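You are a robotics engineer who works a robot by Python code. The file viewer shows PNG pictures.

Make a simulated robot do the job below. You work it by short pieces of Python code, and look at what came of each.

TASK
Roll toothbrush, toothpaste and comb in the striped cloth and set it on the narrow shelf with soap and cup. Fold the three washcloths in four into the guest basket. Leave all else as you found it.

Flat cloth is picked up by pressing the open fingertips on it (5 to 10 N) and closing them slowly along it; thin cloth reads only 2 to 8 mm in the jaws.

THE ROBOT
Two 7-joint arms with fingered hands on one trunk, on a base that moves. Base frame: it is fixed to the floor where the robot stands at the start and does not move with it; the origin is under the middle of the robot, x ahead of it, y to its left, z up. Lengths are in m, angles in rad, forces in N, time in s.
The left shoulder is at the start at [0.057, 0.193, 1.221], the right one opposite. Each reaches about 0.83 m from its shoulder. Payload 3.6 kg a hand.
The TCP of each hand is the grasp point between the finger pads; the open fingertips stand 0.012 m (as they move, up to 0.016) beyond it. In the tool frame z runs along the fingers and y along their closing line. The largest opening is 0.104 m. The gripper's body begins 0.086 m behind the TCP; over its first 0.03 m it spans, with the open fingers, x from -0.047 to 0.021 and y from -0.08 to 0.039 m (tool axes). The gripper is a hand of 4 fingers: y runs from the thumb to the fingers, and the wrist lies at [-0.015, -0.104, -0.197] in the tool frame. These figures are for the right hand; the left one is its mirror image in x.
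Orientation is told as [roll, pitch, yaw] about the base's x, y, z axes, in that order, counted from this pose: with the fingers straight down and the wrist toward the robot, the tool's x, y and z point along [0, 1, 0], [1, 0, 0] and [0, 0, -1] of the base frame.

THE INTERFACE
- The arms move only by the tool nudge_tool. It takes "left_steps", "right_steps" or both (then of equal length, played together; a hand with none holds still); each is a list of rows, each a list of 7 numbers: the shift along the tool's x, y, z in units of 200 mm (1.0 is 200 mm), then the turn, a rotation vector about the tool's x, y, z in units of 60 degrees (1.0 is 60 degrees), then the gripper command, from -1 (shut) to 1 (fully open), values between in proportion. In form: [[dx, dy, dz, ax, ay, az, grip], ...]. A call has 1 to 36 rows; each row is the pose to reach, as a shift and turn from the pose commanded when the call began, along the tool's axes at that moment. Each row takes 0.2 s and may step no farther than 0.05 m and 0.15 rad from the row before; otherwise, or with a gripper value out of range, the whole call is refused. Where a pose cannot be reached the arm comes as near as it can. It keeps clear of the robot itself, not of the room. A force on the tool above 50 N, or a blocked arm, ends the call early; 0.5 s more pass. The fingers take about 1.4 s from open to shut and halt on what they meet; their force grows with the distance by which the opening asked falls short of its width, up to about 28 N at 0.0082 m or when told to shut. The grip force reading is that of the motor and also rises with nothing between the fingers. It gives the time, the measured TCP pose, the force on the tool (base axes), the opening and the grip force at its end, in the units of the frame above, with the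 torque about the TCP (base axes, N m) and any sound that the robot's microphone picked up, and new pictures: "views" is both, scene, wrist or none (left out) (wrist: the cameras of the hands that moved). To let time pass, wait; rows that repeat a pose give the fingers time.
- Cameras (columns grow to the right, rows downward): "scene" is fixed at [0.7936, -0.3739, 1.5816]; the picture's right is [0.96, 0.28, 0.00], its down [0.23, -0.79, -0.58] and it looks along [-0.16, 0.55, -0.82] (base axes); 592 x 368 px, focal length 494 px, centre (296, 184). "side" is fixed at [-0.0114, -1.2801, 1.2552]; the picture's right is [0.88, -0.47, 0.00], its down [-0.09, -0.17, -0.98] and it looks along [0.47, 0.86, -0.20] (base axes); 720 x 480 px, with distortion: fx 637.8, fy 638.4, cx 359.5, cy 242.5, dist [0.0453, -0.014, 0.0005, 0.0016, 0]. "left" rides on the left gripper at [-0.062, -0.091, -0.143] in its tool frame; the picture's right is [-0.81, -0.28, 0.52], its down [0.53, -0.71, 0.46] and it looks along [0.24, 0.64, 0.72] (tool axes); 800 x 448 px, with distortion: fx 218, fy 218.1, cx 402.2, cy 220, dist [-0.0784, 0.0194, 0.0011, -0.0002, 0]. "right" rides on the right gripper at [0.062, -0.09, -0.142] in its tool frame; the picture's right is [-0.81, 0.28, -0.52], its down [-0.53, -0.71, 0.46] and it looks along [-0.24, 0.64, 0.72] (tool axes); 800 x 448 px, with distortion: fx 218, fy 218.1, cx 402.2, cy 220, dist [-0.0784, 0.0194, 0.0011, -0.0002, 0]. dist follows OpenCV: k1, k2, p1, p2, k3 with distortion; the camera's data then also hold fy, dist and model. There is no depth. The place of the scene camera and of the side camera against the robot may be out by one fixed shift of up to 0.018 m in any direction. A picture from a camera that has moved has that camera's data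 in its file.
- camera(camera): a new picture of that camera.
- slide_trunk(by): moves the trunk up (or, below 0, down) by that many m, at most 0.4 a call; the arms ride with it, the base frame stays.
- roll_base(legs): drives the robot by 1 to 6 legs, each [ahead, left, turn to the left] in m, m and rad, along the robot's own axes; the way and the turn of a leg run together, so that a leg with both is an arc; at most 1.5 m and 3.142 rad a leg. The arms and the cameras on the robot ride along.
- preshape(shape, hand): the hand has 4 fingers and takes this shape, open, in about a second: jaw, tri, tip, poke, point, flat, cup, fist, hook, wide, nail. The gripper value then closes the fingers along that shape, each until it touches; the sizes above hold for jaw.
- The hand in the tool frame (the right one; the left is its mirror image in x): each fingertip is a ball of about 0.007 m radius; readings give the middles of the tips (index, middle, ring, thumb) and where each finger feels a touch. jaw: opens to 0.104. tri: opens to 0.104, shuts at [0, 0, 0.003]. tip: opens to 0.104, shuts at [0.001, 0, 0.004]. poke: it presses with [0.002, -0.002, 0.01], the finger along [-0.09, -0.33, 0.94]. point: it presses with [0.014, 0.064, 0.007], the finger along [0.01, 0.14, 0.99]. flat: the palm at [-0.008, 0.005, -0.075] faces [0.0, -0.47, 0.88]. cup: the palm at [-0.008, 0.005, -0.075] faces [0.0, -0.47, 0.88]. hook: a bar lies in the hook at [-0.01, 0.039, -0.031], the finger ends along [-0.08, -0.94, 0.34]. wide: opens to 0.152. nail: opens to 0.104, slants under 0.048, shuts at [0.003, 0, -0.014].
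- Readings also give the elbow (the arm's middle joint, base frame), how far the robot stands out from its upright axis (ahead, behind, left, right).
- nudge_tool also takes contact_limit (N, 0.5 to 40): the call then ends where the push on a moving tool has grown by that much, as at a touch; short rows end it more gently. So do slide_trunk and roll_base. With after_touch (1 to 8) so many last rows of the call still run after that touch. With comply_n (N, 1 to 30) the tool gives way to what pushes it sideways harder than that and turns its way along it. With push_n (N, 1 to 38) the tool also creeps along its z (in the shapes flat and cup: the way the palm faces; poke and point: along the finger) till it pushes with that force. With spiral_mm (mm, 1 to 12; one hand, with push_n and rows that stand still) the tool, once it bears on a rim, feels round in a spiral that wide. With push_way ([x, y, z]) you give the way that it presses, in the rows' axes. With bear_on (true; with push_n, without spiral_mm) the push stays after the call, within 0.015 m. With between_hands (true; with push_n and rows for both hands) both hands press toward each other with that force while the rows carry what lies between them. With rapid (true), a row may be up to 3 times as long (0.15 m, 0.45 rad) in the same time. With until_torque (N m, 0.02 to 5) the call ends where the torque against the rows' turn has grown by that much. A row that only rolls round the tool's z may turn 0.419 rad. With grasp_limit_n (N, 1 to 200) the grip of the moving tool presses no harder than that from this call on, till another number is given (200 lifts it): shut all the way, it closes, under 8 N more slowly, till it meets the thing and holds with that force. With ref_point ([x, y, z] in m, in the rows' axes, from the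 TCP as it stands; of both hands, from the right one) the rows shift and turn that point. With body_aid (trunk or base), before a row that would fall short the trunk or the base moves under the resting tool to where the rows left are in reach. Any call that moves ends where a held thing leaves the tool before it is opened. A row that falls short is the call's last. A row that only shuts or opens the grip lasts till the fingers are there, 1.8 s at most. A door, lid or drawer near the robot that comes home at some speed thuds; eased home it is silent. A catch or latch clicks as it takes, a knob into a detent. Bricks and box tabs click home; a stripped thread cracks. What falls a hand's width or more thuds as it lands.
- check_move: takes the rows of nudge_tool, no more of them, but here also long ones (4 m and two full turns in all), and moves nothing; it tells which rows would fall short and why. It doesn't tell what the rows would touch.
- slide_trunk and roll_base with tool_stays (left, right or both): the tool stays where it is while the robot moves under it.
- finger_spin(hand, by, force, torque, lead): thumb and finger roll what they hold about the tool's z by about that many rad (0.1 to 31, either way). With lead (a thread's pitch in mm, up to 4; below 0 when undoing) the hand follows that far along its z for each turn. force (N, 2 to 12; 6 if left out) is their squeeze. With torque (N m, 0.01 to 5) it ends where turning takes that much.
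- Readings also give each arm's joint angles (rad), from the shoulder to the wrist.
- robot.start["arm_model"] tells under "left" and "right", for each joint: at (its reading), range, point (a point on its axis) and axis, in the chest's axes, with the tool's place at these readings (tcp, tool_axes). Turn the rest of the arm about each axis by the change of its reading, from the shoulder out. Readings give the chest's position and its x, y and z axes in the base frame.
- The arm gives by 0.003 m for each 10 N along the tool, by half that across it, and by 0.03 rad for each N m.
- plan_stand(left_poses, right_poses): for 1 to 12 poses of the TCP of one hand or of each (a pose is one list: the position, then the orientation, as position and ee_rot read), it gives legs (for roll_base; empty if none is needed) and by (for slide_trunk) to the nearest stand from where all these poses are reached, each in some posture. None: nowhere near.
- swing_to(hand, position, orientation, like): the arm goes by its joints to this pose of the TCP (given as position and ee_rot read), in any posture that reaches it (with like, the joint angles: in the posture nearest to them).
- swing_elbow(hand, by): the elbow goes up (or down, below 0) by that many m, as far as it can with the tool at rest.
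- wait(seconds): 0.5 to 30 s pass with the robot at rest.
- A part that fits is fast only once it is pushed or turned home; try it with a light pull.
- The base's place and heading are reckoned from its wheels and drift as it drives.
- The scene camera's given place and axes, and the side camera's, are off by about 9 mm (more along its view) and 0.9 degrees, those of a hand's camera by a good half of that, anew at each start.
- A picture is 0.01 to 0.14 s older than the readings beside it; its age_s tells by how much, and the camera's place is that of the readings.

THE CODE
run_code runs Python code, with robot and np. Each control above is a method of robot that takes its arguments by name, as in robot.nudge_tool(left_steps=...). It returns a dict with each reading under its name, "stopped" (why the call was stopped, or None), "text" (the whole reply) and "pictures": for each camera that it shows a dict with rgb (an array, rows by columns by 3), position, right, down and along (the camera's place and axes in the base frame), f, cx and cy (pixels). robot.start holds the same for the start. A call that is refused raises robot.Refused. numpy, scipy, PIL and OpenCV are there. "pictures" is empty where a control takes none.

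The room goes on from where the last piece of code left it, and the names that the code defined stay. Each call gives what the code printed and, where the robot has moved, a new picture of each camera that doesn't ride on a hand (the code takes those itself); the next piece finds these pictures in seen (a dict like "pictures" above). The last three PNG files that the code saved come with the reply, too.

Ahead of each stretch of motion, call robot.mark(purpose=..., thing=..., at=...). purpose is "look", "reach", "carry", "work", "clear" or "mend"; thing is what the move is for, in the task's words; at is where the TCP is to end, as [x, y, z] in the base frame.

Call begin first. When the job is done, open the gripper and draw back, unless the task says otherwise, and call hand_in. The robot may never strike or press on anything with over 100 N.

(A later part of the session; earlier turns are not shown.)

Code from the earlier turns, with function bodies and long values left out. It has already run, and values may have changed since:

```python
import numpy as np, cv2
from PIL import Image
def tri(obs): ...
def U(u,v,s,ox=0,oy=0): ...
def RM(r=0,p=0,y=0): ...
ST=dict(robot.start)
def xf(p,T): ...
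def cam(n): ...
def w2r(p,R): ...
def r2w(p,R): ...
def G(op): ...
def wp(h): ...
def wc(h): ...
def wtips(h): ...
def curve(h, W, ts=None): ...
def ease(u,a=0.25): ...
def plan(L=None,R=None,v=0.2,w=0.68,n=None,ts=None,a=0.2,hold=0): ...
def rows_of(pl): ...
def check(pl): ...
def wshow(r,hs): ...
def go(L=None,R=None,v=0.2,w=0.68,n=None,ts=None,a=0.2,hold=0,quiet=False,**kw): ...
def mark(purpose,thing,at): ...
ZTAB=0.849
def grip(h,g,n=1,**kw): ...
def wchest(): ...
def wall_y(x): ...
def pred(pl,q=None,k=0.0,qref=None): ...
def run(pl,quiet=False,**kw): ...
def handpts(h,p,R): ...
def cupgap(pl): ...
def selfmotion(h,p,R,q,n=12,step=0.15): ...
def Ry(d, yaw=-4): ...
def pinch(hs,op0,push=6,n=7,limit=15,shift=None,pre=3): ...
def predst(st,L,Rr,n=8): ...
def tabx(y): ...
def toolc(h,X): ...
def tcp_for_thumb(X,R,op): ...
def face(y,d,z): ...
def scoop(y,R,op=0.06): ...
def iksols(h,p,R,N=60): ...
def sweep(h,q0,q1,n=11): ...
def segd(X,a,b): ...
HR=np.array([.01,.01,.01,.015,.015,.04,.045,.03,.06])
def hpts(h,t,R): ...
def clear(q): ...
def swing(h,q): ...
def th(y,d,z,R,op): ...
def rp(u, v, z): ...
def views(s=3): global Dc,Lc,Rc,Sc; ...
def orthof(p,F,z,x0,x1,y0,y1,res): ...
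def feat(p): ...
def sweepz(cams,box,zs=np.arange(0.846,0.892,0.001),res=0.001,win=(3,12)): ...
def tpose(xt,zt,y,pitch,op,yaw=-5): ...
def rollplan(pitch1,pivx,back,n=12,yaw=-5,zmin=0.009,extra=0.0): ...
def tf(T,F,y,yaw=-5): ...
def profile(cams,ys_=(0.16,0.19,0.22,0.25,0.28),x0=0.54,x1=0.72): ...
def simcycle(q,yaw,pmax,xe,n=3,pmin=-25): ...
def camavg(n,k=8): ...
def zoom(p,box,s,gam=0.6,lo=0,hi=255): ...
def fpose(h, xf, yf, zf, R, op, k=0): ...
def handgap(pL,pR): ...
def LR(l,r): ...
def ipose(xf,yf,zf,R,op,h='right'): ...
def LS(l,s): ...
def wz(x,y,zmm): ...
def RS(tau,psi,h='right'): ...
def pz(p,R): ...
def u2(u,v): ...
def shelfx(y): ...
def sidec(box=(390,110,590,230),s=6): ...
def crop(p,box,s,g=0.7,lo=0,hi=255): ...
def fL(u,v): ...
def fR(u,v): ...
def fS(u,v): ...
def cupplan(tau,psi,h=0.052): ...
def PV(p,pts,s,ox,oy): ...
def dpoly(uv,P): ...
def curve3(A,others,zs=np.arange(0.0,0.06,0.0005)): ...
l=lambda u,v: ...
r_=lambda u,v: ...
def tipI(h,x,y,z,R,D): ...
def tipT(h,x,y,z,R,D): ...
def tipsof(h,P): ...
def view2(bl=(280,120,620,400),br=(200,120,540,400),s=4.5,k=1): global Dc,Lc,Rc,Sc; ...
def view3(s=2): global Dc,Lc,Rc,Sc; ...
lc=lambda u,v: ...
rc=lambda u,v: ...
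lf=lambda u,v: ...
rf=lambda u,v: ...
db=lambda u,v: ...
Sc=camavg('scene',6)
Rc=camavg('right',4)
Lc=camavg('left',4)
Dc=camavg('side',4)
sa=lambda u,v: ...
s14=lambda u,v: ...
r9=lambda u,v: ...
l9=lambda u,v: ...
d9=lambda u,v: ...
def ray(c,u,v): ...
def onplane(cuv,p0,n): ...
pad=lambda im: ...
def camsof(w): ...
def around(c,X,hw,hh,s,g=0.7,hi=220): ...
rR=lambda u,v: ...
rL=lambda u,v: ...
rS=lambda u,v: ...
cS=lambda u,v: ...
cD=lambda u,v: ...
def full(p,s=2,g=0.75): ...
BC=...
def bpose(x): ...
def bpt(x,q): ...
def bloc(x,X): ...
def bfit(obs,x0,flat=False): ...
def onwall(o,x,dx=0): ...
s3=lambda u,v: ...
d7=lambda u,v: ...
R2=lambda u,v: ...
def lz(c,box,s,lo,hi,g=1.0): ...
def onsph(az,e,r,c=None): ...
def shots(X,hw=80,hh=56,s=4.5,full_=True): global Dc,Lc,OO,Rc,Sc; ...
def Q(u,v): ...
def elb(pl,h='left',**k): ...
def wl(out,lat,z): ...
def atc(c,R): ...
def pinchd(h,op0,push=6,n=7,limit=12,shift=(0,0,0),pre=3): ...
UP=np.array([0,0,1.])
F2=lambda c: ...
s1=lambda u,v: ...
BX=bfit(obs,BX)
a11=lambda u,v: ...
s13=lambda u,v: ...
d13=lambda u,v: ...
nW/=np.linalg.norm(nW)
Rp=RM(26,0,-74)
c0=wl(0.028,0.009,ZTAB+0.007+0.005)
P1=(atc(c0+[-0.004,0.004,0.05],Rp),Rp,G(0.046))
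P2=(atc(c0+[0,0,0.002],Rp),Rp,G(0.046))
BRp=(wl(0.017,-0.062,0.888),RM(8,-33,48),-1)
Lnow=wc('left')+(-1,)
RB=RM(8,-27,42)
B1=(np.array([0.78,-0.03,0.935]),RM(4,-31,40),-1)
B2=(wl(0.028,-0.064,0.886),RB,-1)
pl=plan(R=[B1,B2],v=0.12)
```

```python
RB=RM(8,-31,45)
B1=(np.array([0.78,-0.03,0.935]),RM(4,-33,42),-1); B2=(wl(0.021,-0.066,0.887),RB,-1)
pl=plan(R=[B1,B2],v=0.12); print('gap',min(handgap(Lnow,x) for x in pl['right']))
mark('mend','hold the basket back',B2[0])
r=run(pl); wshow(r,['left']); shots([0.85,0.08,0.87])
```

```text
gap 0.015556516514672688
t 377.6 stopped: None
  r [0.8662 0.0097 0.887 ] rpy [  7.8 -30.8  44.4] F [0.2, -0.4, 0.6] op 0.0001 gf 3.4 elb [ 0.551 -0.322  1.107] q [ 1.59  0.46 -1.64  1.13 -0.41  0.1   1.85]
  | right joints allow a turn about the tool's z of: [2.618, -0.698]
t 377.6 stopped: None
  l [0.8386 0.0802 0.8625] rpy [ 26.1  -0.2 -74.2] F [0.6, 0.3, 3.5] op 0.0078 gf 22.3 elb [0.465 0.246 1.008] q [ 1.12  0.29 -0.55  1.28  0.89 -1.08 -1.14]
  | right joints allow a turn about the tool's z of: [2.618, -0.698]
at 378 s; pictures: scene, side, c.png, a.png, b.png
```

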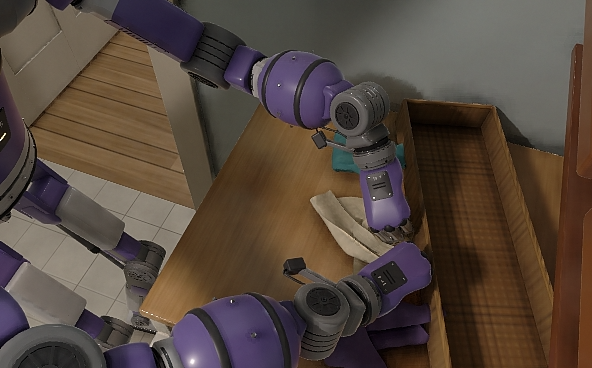

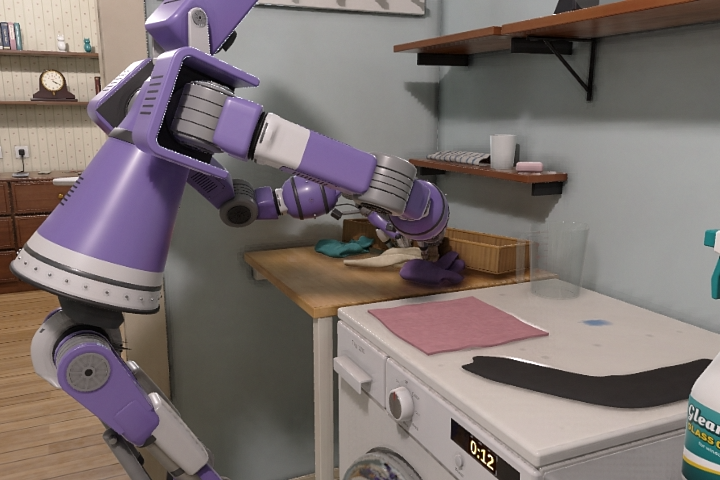

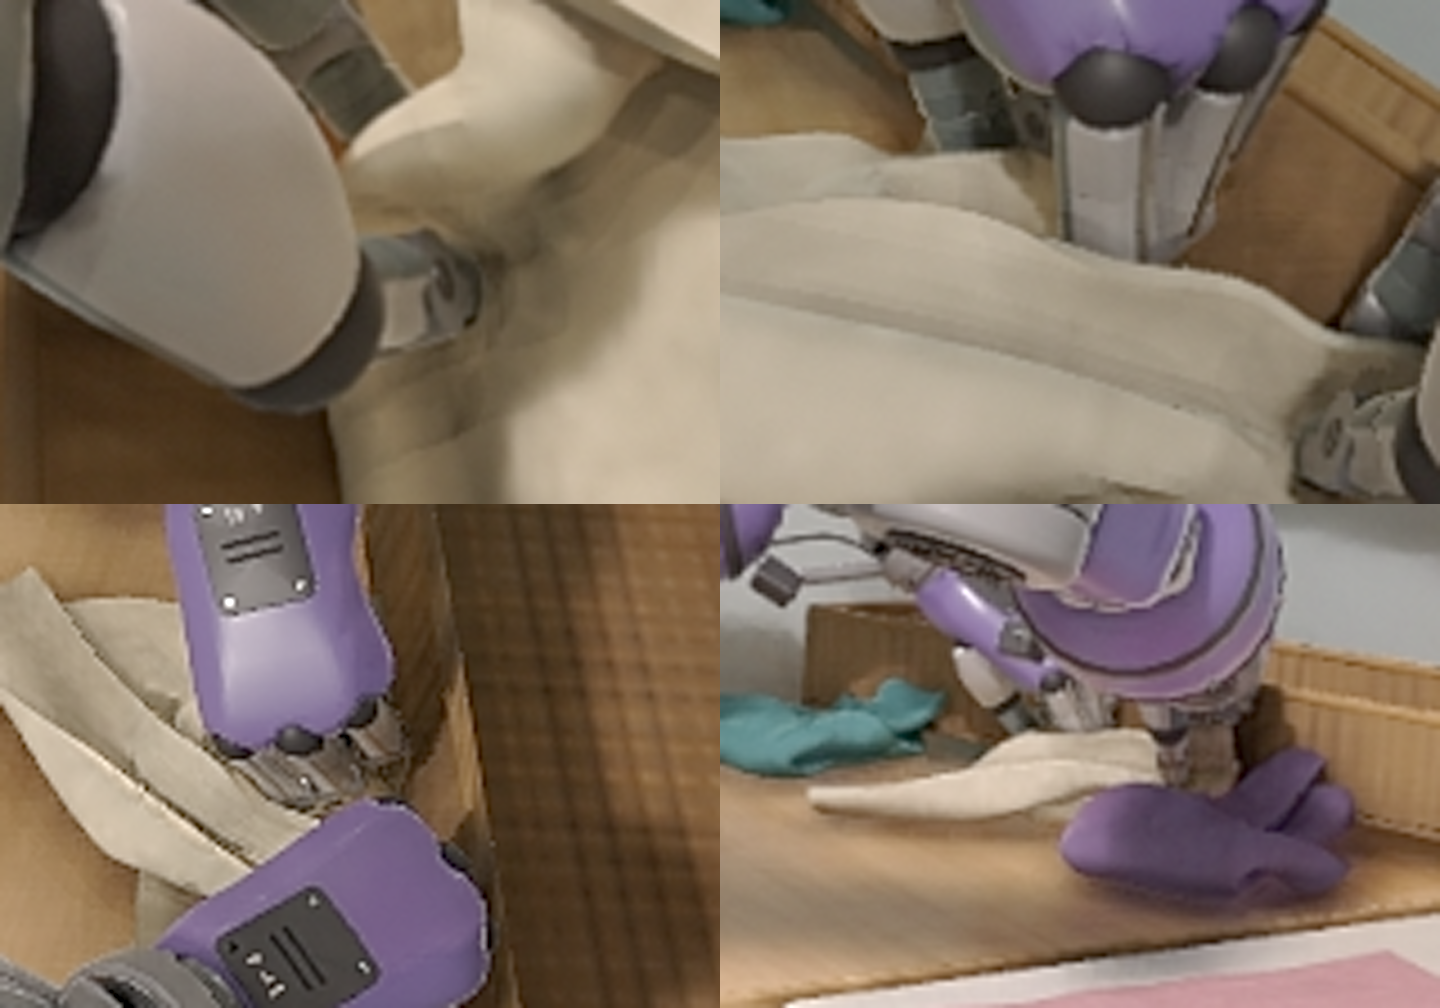

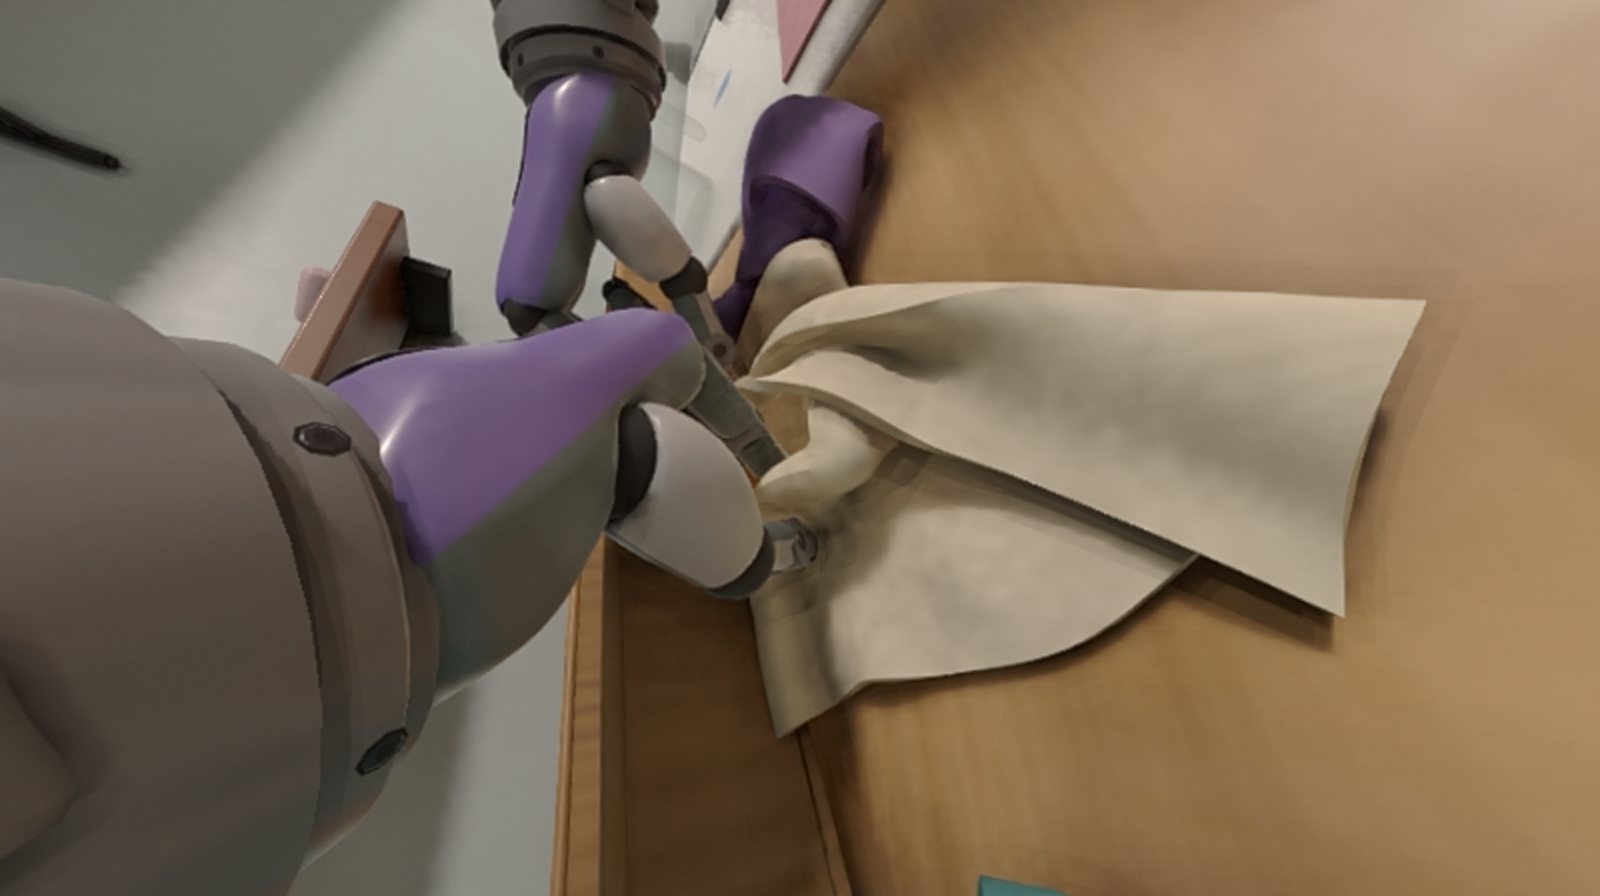

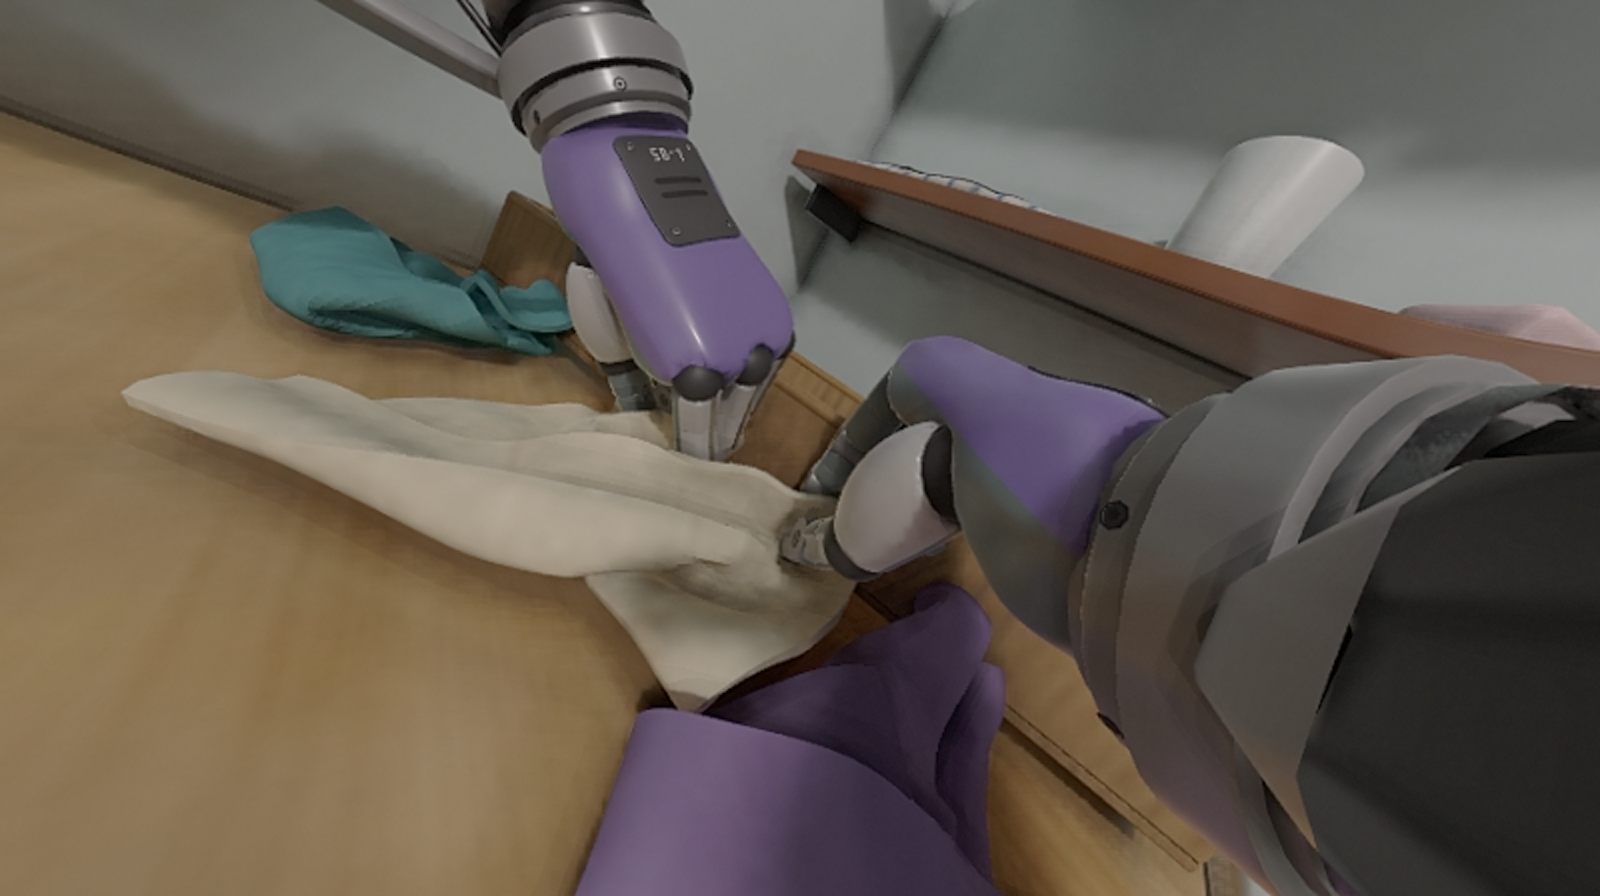

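```python
pP=wp('left')[0]; RP=wc('left')[1]
pl={'left':[(pP+0.004*UP,RP,-1),(pP+0.007*UP-0.003*nW,RP,-1)]+[(pP+0.008*UP-d*nW,RP,-1) for d in np.arange(0.006,0.045,0.003)]}
mark('mend','draw the cream washcloth out of the basket wall',pl['left'][-1][0])
r=run(pl,contact_limit=8); wshow(r,['right']); print((wp('left')[0]-pP).round(4)); shots([0.85,0.08,0.87])
```

```text
t 380.8 stopped: stopped in row 13 (left hand): the force on the tool changed by as much as was asked; the commanded pose now lies on the row's line, as far along as the tool got
  l [0.8102 0.0741 0.8702] rpy [ 26.4  -0.2 -74. ] F [2.2, 0.4, -0.7] op 0.0075 gf 21.5 elb [0.447 0.257 0.995] q [ 1.04  0.34 -0.55  1.46  0.85 -1.12 -1.03]
  | right_touch: [-, [-0.0118, 0.0279, -0.0296], [-0.0317, 0.0234, -0.0313], -]
  | left joints allow a turn about the tool's z of: [2.443, -1.571]
  | stopped in row 13 (left hand): the force on the tool changed by as much as was asked; the commanded pose now lies on the row's line, as far along as the tool got
t 380.8 stopped: stopped in row 13 (left hand): the force on the tool changed by as much as was asked; the commanded pose now lies on the row's line, as far along as the tool got
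  r [0.8631 0.0074 0.8877] rpy [  7.6 -31.3  44.2] F [-3.5, -2.0, 0.3] op 0.0003 gf 8.4 elb [ 0.549 -0.325  1.104] q [ 1.57  0.47 -1.63  1.16 -0.42  0.08  1.84]
  | right_touch: [-, [-0.0118, 0.0279, -0.0296], [-0.0317, 0.0234, -0.0313], -]
  | left joints allow a turn about the tool's z of: [2.443, -1.571]
  | stopped in row 13 (left hand): the force on the tool changed by as much as was asked; the commanded pose now lies on the row's line, as far along as the tool got
[-0.0284 -0.006   0.0077]
at 381 s; pictures: scene, side, c.png, a.png, b.png
```

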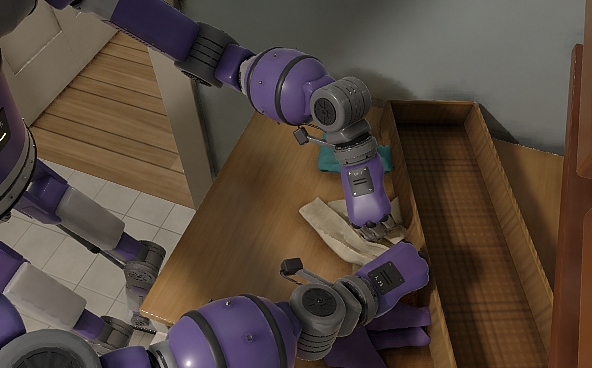

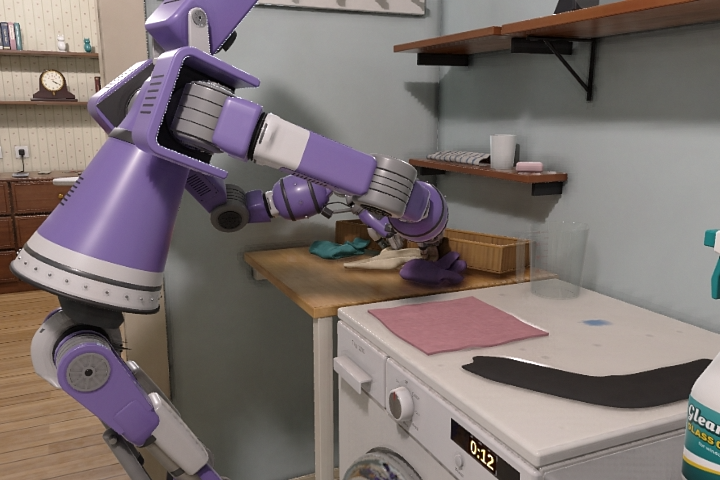

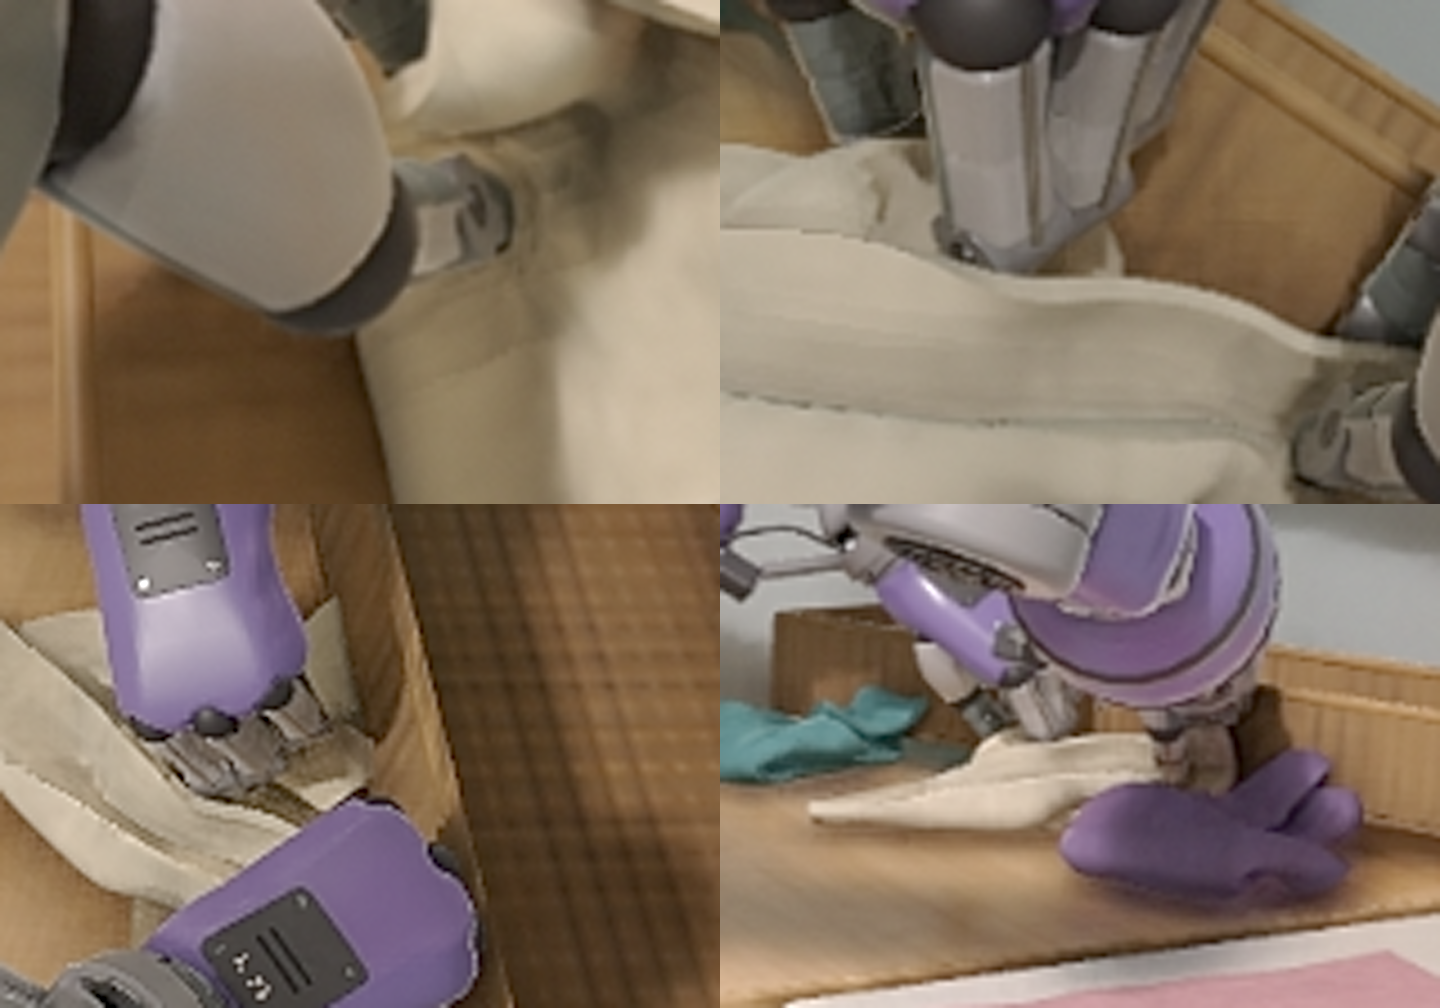

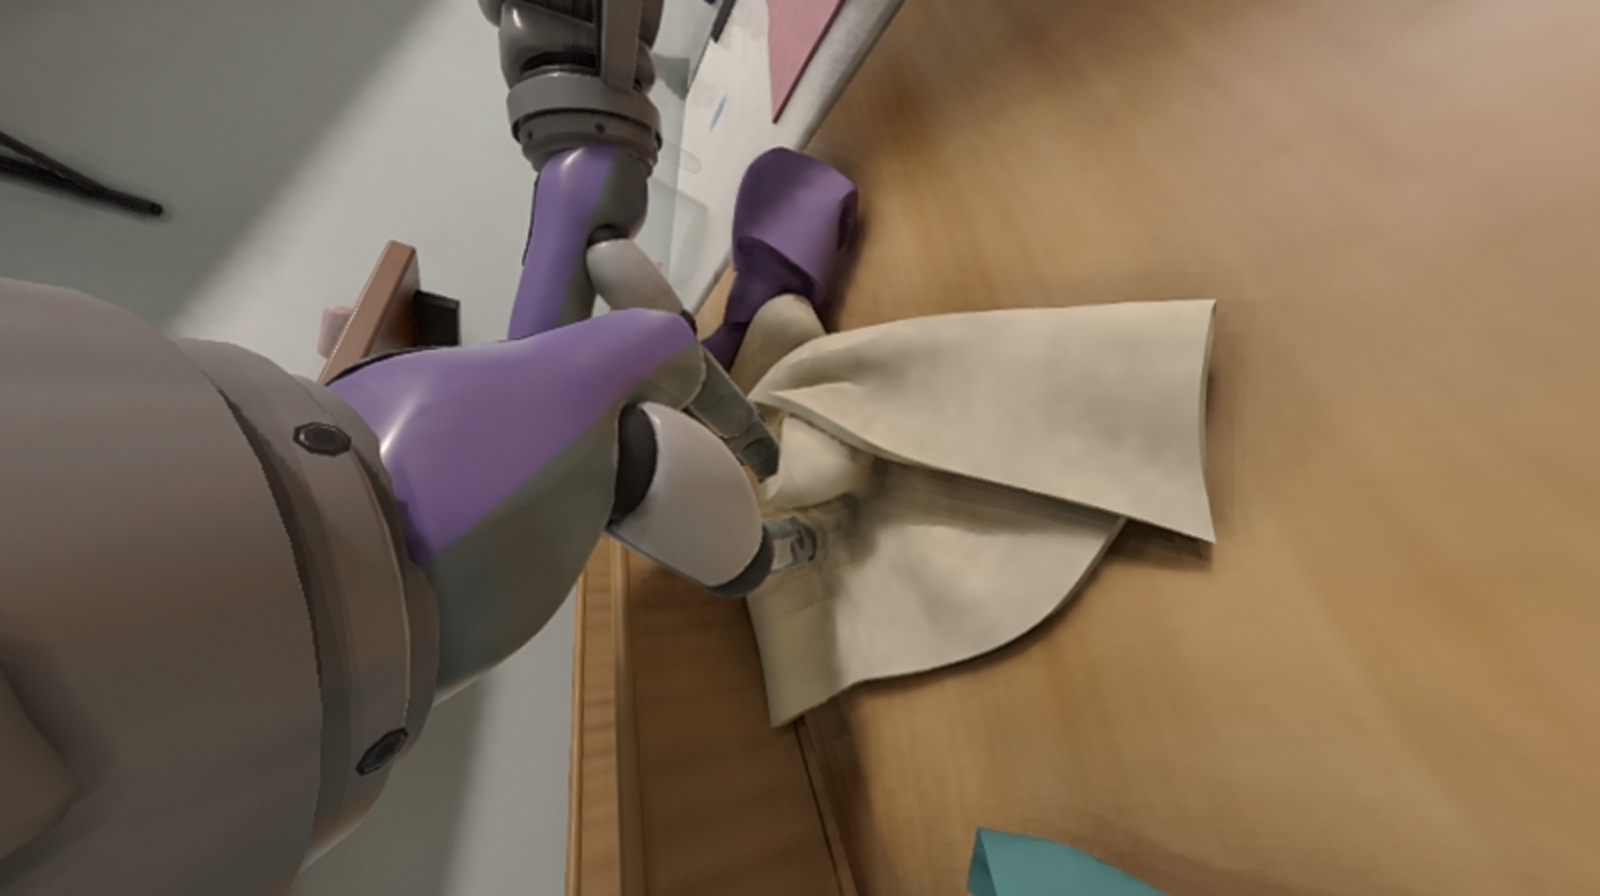

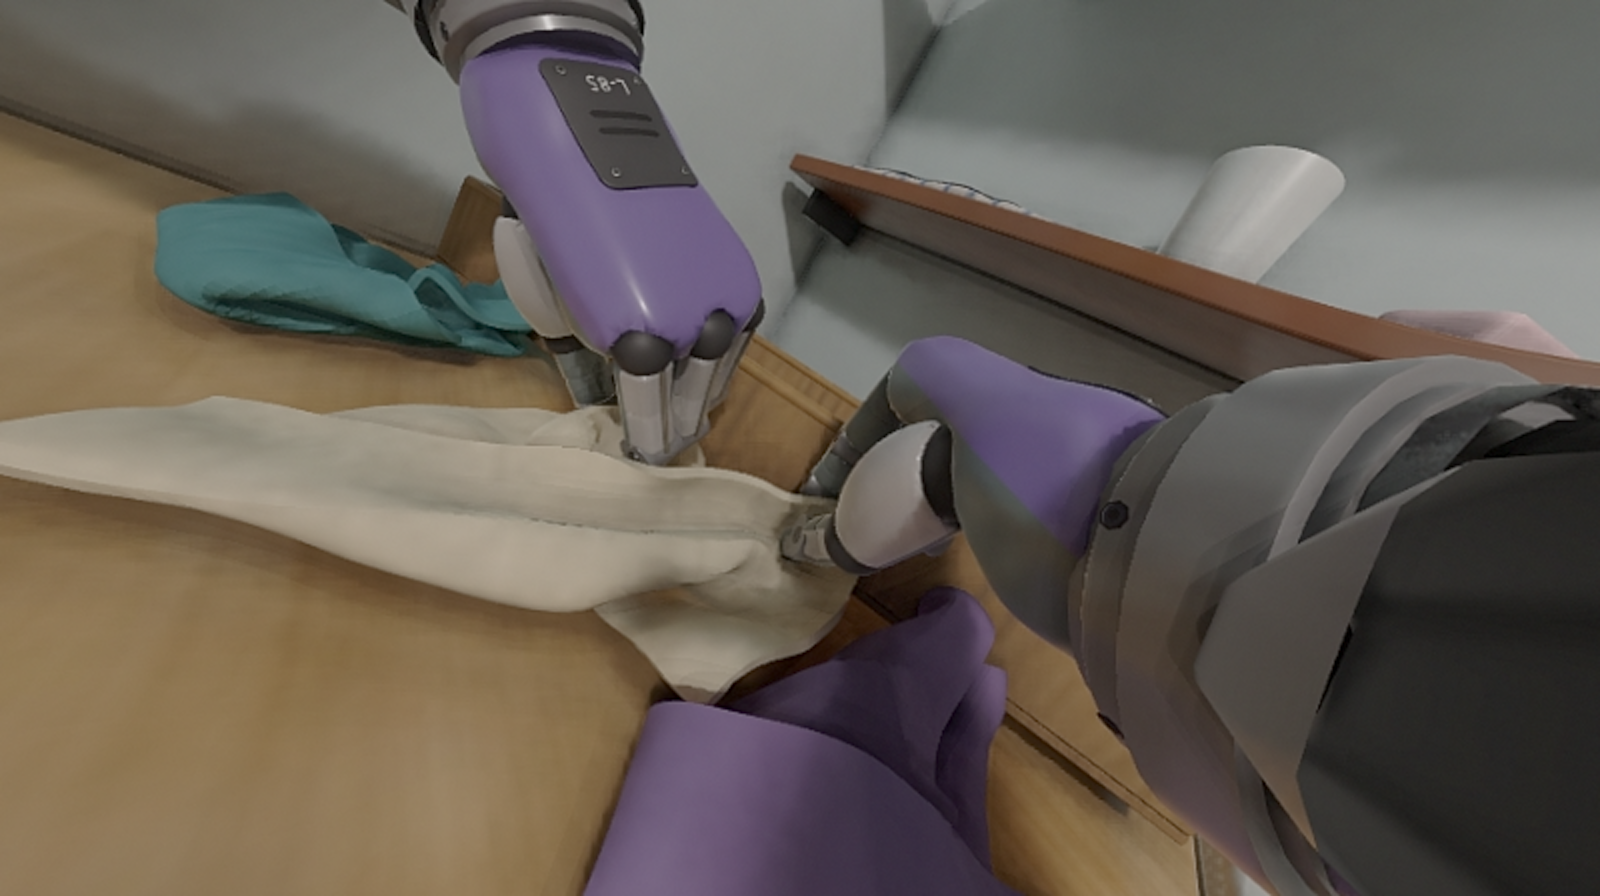

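```python
l2,r2=F2(Lc),F2(Rc); s1=lambda u,v:(Sc,u,v)
Image.fromarray(lz(camavg('scene',6),(280,80,580,368),4.5,0,200,0.8)).save('a.png')
Image.fromarray(lz(camavg('side',6),(300,200,560,295),6,0,255,0.8)).save('b.png')
```

```text
at 381 s; pictures: a.png, b.png
```

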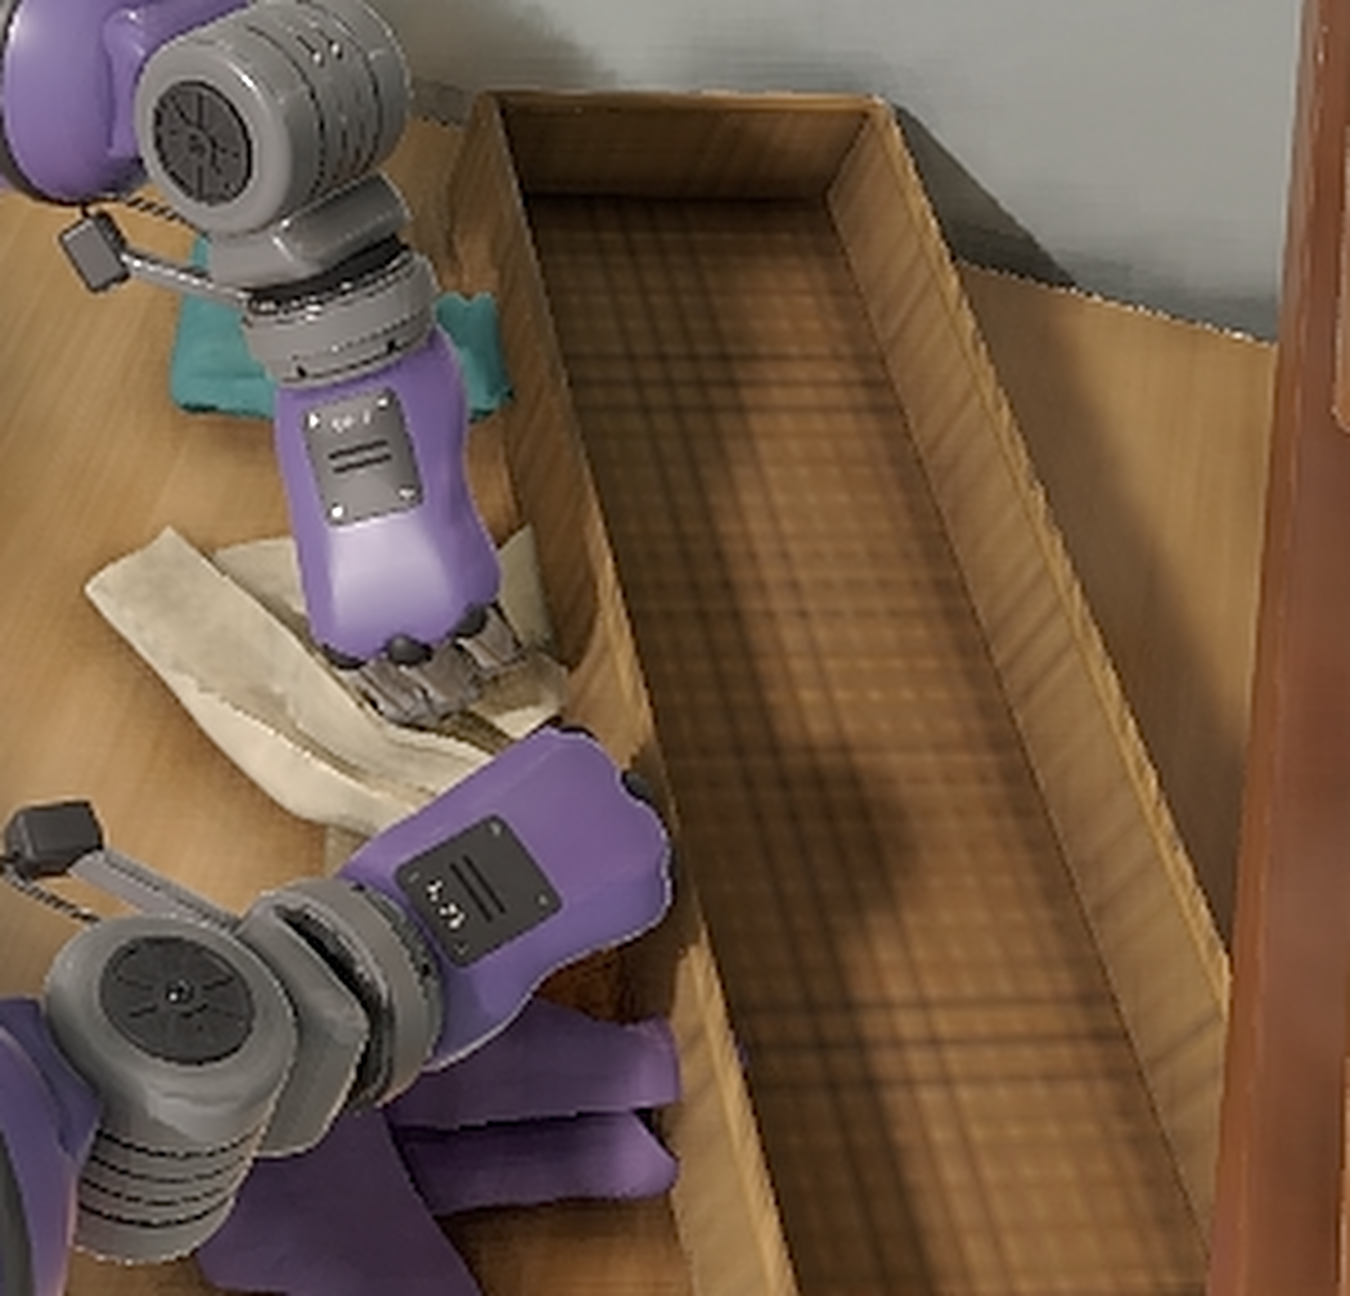

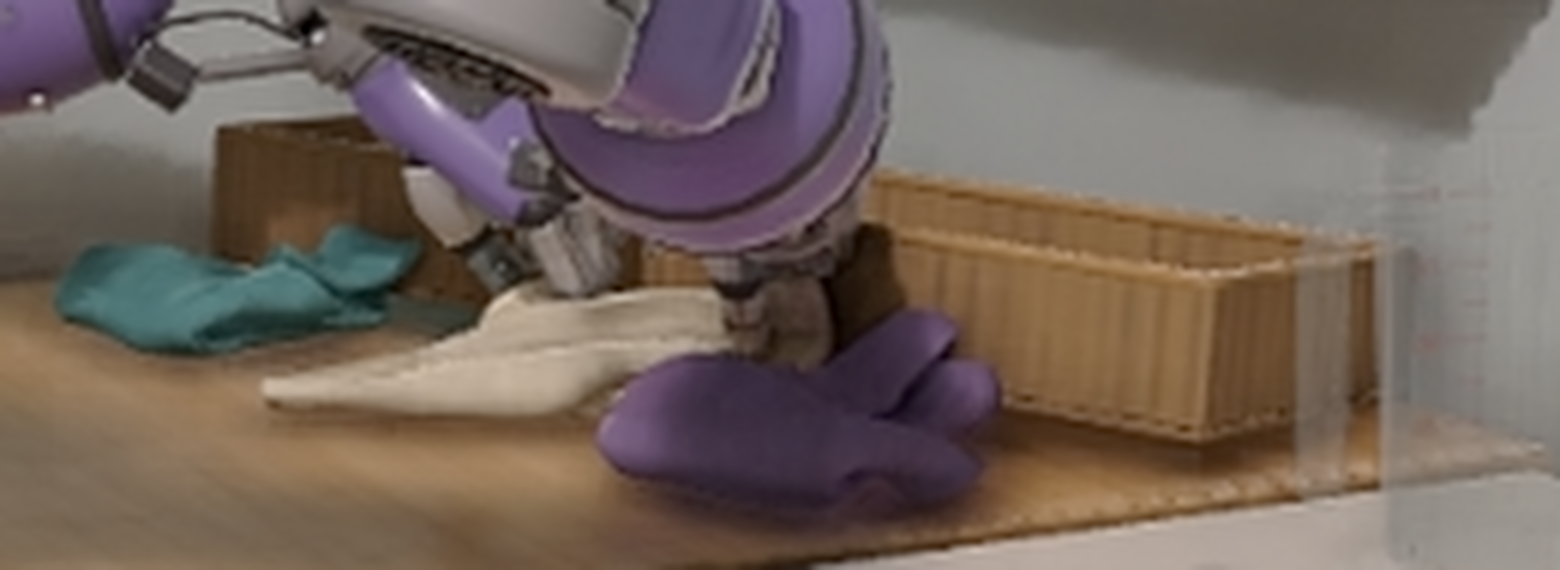

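```python
s45=lambda u,v:(Sc,)+U(u,v,4.5,280,80); d6=lambda u,v:(Dc,)+U(u,v,6,300,200)
obs=[(s45(490,97),'FLt',None),(s45(882,102),'BLt',None),(s45(782,1280),'FLt','FRt'),(s45(695,1280),'FLb','FRb'),(s45(510,480),'FLb','FRb'),(s45(1215,960),'BLt','BRt'),
(d6(1212,282),'FRt',None),(d6(1200,442),'FRb',None),(d6(220,130),'FLt',None),(d6(900,238),'FLt','FRt'),(d6(880,177),'BLt','BRt'),
(r2(1195,843),'FRb',None),(r2(870,605),'FLb','FRb'),(r2(800,385),'FLt','FRt'),(r2(470,178),'FLt',None),(l2(617,750),'FLt','FRt'),(l2(830,820),'FLb','FRb')]
BX=bfit(obs,BX)
for k in BC: print(k,bpt(BX,k).round(3))
print('left tips',bloc(BX,wtips('left')[0]).round(3),bloc(BX,wtips('left')[3]).round(3))
print('right tips',[bloc(BX,t).round(3) for t in wtips('right')])
print('corner',bloc(BX,tri([l2(775,727),s45(528,525)])[0]).round(3))
```

```text
basket [ 0.8576  0.07    0.8644 20.5307  5.2419 -0.2924] res [-1.1 -0.6 -0.6  0.3 -1.2 -1.3 -0.4  0.1  2.2 -1.6 -1.6  1.7  1.1 -0.6
  0.6  0.3 -0.5  0.5  1.5  3.5  0.9 -1.6 -3.8 -0.1 -1.  -4.7  0.5  0.
  1.  -0.6 -0.4]
FLt [0.773 0.313 0.926]
FRt [ 0.953 -0.168  0.928]
BLt [0.928 0.371 0.911]
BRt [ 1.109 -0.11   0.913]
FLb [0.767 0.311 0.863]
FRb [ 0.948 -0.171  0.866]
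BLb [0.923 0.369 0.848]
BRb [ 1.104 -0.112  0.85 ]
left tips [-0.044  0.014 -0.001] [-0.04   0.026  0.003]
right tips [array([-0.013, -0.057,  0.022]), array([-0.046, -0.089,  0.067]), array([-0.043, -0.107,  0.07 ]), array([-0.023, -0.061,  0.013])]
corner [-0.003  0.08   0.012]
at 381 s; pictures: none, as the robot has not moved
```

```python
nW=bpose(BX)[1][:,0].copy(); nW[2]=0; nW/=np.linalg.norm(nW); lW=np.cross(UP,nW)
pP,RP=wc('left')
pl={'left':[(pP+min(0.008,d*1.2)*UP-d*nW,RP,-1) for d in np.arange(0.002,0.0201,0.002)]}
r=run(pl,contact_limit=6); wshow(r,['right']); print((wp('left')[0]-pP).round(4)); shots([0.84,0.08,0.87],hw=60,hh=42,s=6,full_=False)
```

```text
t 382.6 stopped: stopped in row 5 (left hand): the force on the tool changed by as much as was asked; the commanded pose now lies on the row's line, as far along as the tool got
  l [0.8048 0.0711 0.8769] rpy [ 25.8  -0.1 -74. ] F [2.8, 0.8, -2.3] op 0.0067 gf 21.6 elb [0.446 0.259 0.995] q [ 1.05  0.34 -0.55  1.48  0.85 -1.14 -1.01]
  | right_touch: [-, [-0.0121, 0.0285, -0.0279], [-0.0321, 0.0228, -0.032], -]
  | left joints allow a turn about the tool's z of: [2.443, -1.571]
  | stopped in row 5 (left hand): the force on the tool changed by as much as was asked; the commanded pose now lies on the row's line, as far along as the tool got
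t 382.6 stopped: stopped in row 5 (left hand): the force on the tool changed by as much as was asked; the commanded pose now lies on the row's line, as far along as the tool got
  r [0.8627 0.0072 0.8892] rpy [  7.3 -31.9  44.1] F [-3.4, -1.1, 1.2] op 0.0003 gf 8.0 elb [ 0.551 -0.327  1.105] q [ 1.57  0.48 -1.62  1.18 -0.42  0.06  1.83]
  | right_touch: [-, [-0.0121, 0.0285, -0.0279], [-0.0321, 0.0228, -0.032], -]
  | left joints allow a turn about the tool's z of: [2.443, -1.571]
  | stopped in row 5 (left hand): the force on the tool changed by as much as was asked; the commanded pose now lies on the row's line, as far along as the tool got
[-0.0054 -0.003   0.0067]
at 383 s; pictures: scene, side, c.png
```

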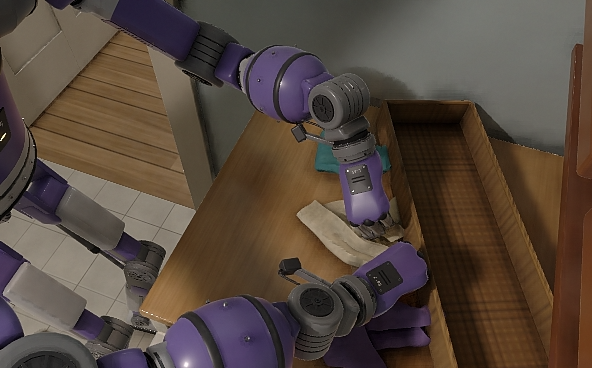

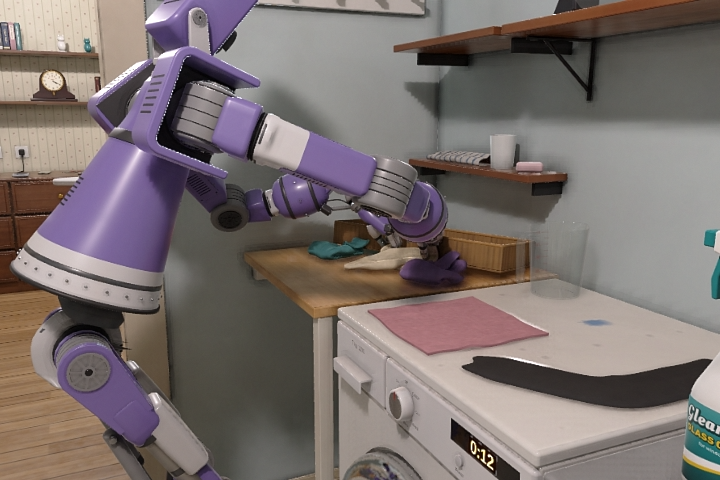

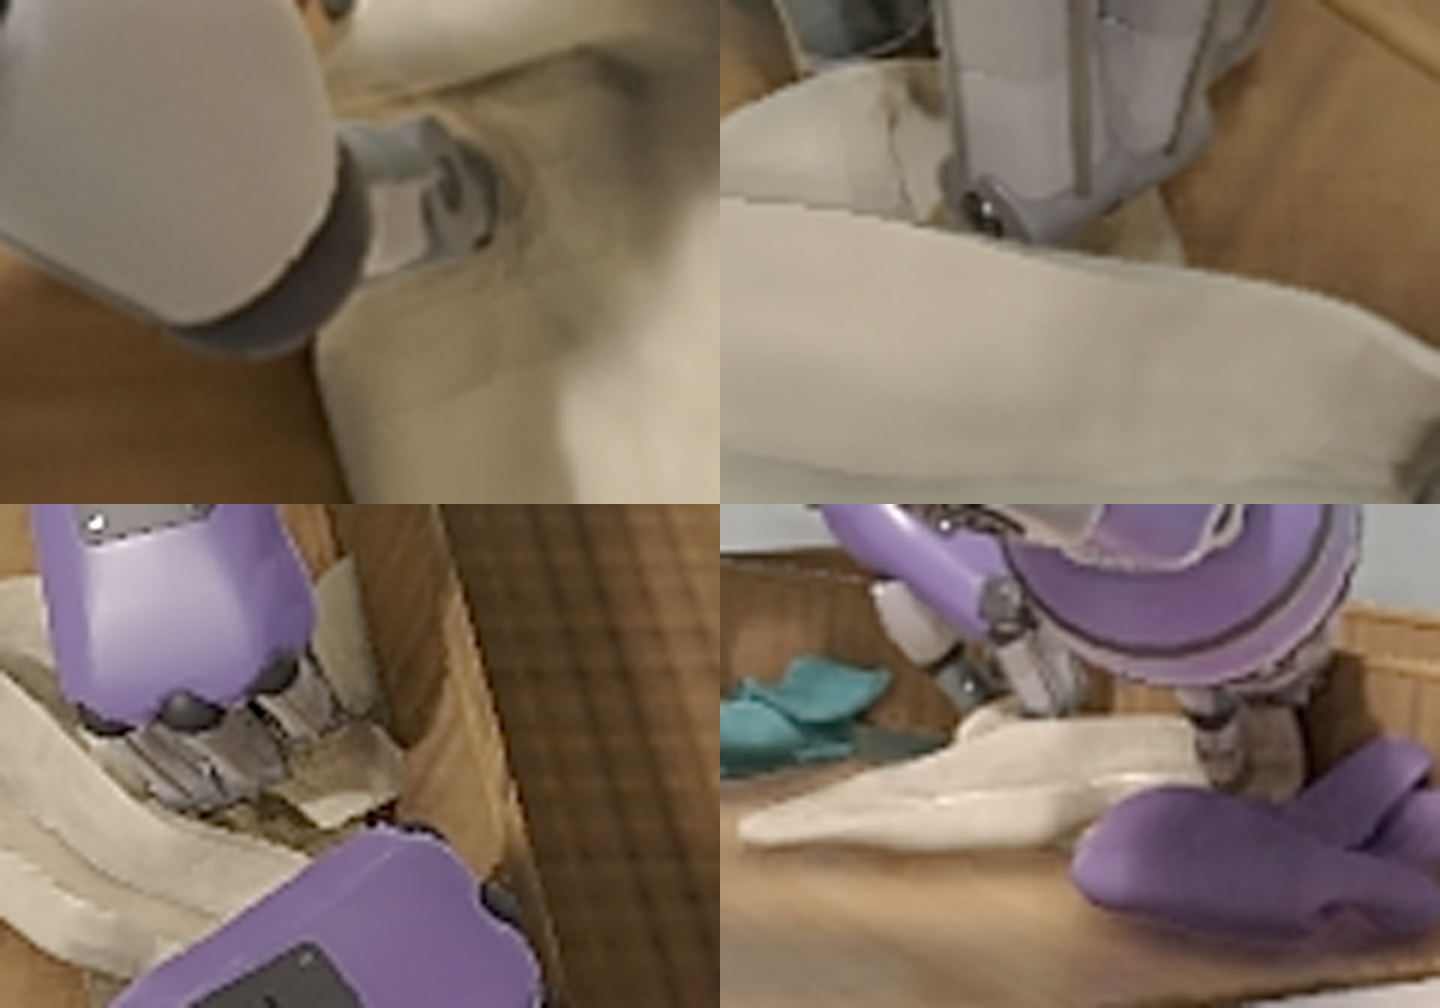

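```python
print(ST['left_wrist_torque'],ST['right_wrist_torque'])
BX2=BX.copy(); BX2[:3]=bpt(BX,(-0.003,0,0)); BX2[3]+=0.7; BX=BX2
nW=bpose(BX)[1][:,0].copy(); nW[2]=0; nW/=np.linalg.norm(nW); lW=np.cross(UP,nW)
pP,RP=wp('left'); cT=pP+RP@[0,0,0.0035]; print('pinch',bloc(BX,cT).round(3))
print(hpts('right',np.zeros(3),np.eye(3)).round(3),HR)
for lp in (-15,-25):
  for ly in (-62,-70):
    RL=RM(24,lp,ly); PL=(atc(cT,RL),RL,-1)
    for ry,rp,lat in ((35,-38,-0.022),(45,-38,-0.022),(45,-38,-0.03),(38,-42,-0.03)):
        RR=RM(10,rp,ry); PR=(wl(0.012,lat,0.89),RR,-1)
        pts=np.array([bloc(BX,x) for x in hpts('right',PR[0],PR[1])])
        print(lp,ly,ry,rp,lat,'gap %.3f'%handgap(PL,PR),'min z %.3f'%(hpts('right',PR[0],PR[1])[:,2]-HR).min())
    pred({'left':[PL]})
```

```text
[0.0, 0.04, 0.0] [0.04, -0.12, -0.08]
pinch [-0.045  0.02   0.005]
[[ 0.     0.04   0.005]
 [-0.028  0.04   0.   ]
 [ 0.    -0.04   0.005]
 [ 0.     0.05  -0.035]
 [ 0.    -0.055 -0.05 ]
 [-0.012  0.    -0.085]
 [-0.012 -0.06  -0.13 ]
 [ 0.062 -0.091 -0.143]
 [-0.015 -0.104 -0.197]] [0.01  0.01  0.01  0.015 0.015 0.04  0.045 0.03  0.06 ]
-15 -62 35 -38 -0.022 gap -0.004 min z 0.851
-15 -62 45 -38 -0.022 gap 0.002 min z 0.851
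-15 -62 45 -38 -0.03 gap 0.009 min z 0.851
-15 -62 38 -42 -0.03 gap 0.004 min z 0.850
left end q [ 0.88  0.34 -0.43  1.58  0.83 -0.94 -0.87] err 0.0002 elbow end [0.407 0.26  0.968] min wall gap elbow 0.064 wrist 0.139 min elbow z 0.968
-15 -70 35 -38 -0.022 gap -0.002 min z 0.851
-15 -70 45 -38 -0.022 gap 0.005 min z 0.851
-15 -70 45 -38 -0.03 gap 0.011 min z 0.851
-15 -70 38 -42 -0.03 gap 0.005 min z 0.850
left end q [ 0.92  0.36 -0.43  1.5   1.03 -0.97 -1.08] err 0.0002 elbow end [0.417 0.266 0.977] min wall gap elbow 0.057 wrist 0.121 min elbow z 0.977
-25 -62 35 -38 -0.022 gap 0.000 min z 0.851
-25 -62 45 -38 -0.022 gap 0.007 min z 0.851
-25 -62 45 -38 -0.03 gap 0.014 min z 0.851
-25 -62 38 -42 -0.03 gap 0.009 min z 0.850
left end q [ 0.8   0.35 -0.36  1.56  1.03 -0.78 -1.03] err 0.0000 elbow end [0.387 0.262 0.958] min wall gap elbow 0.063 wrist 0.118 min elbow z 0.958
-25 -70 35 -38 -0.022 gap 0.002 min z 0.851
-25 -70 45 -38 -0.022 gap 0.009 min z 0.851
-25 -70 45 -38 -0.03 gap 0.016 min z 0.851
-25 -70 38 -42 -0.03 gap 0.011 min z 0.850
left end q [ 0.86  0.37 -0.36  1.46  1.25 -0.87 -1.25] err 0.0000 elbow end [0.401 0.268 0.968] min wall gap elbow 0.056 wrist 0.098 min elbow z 0.968
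at 383 s; pictures: none, as the robot has not moved
```

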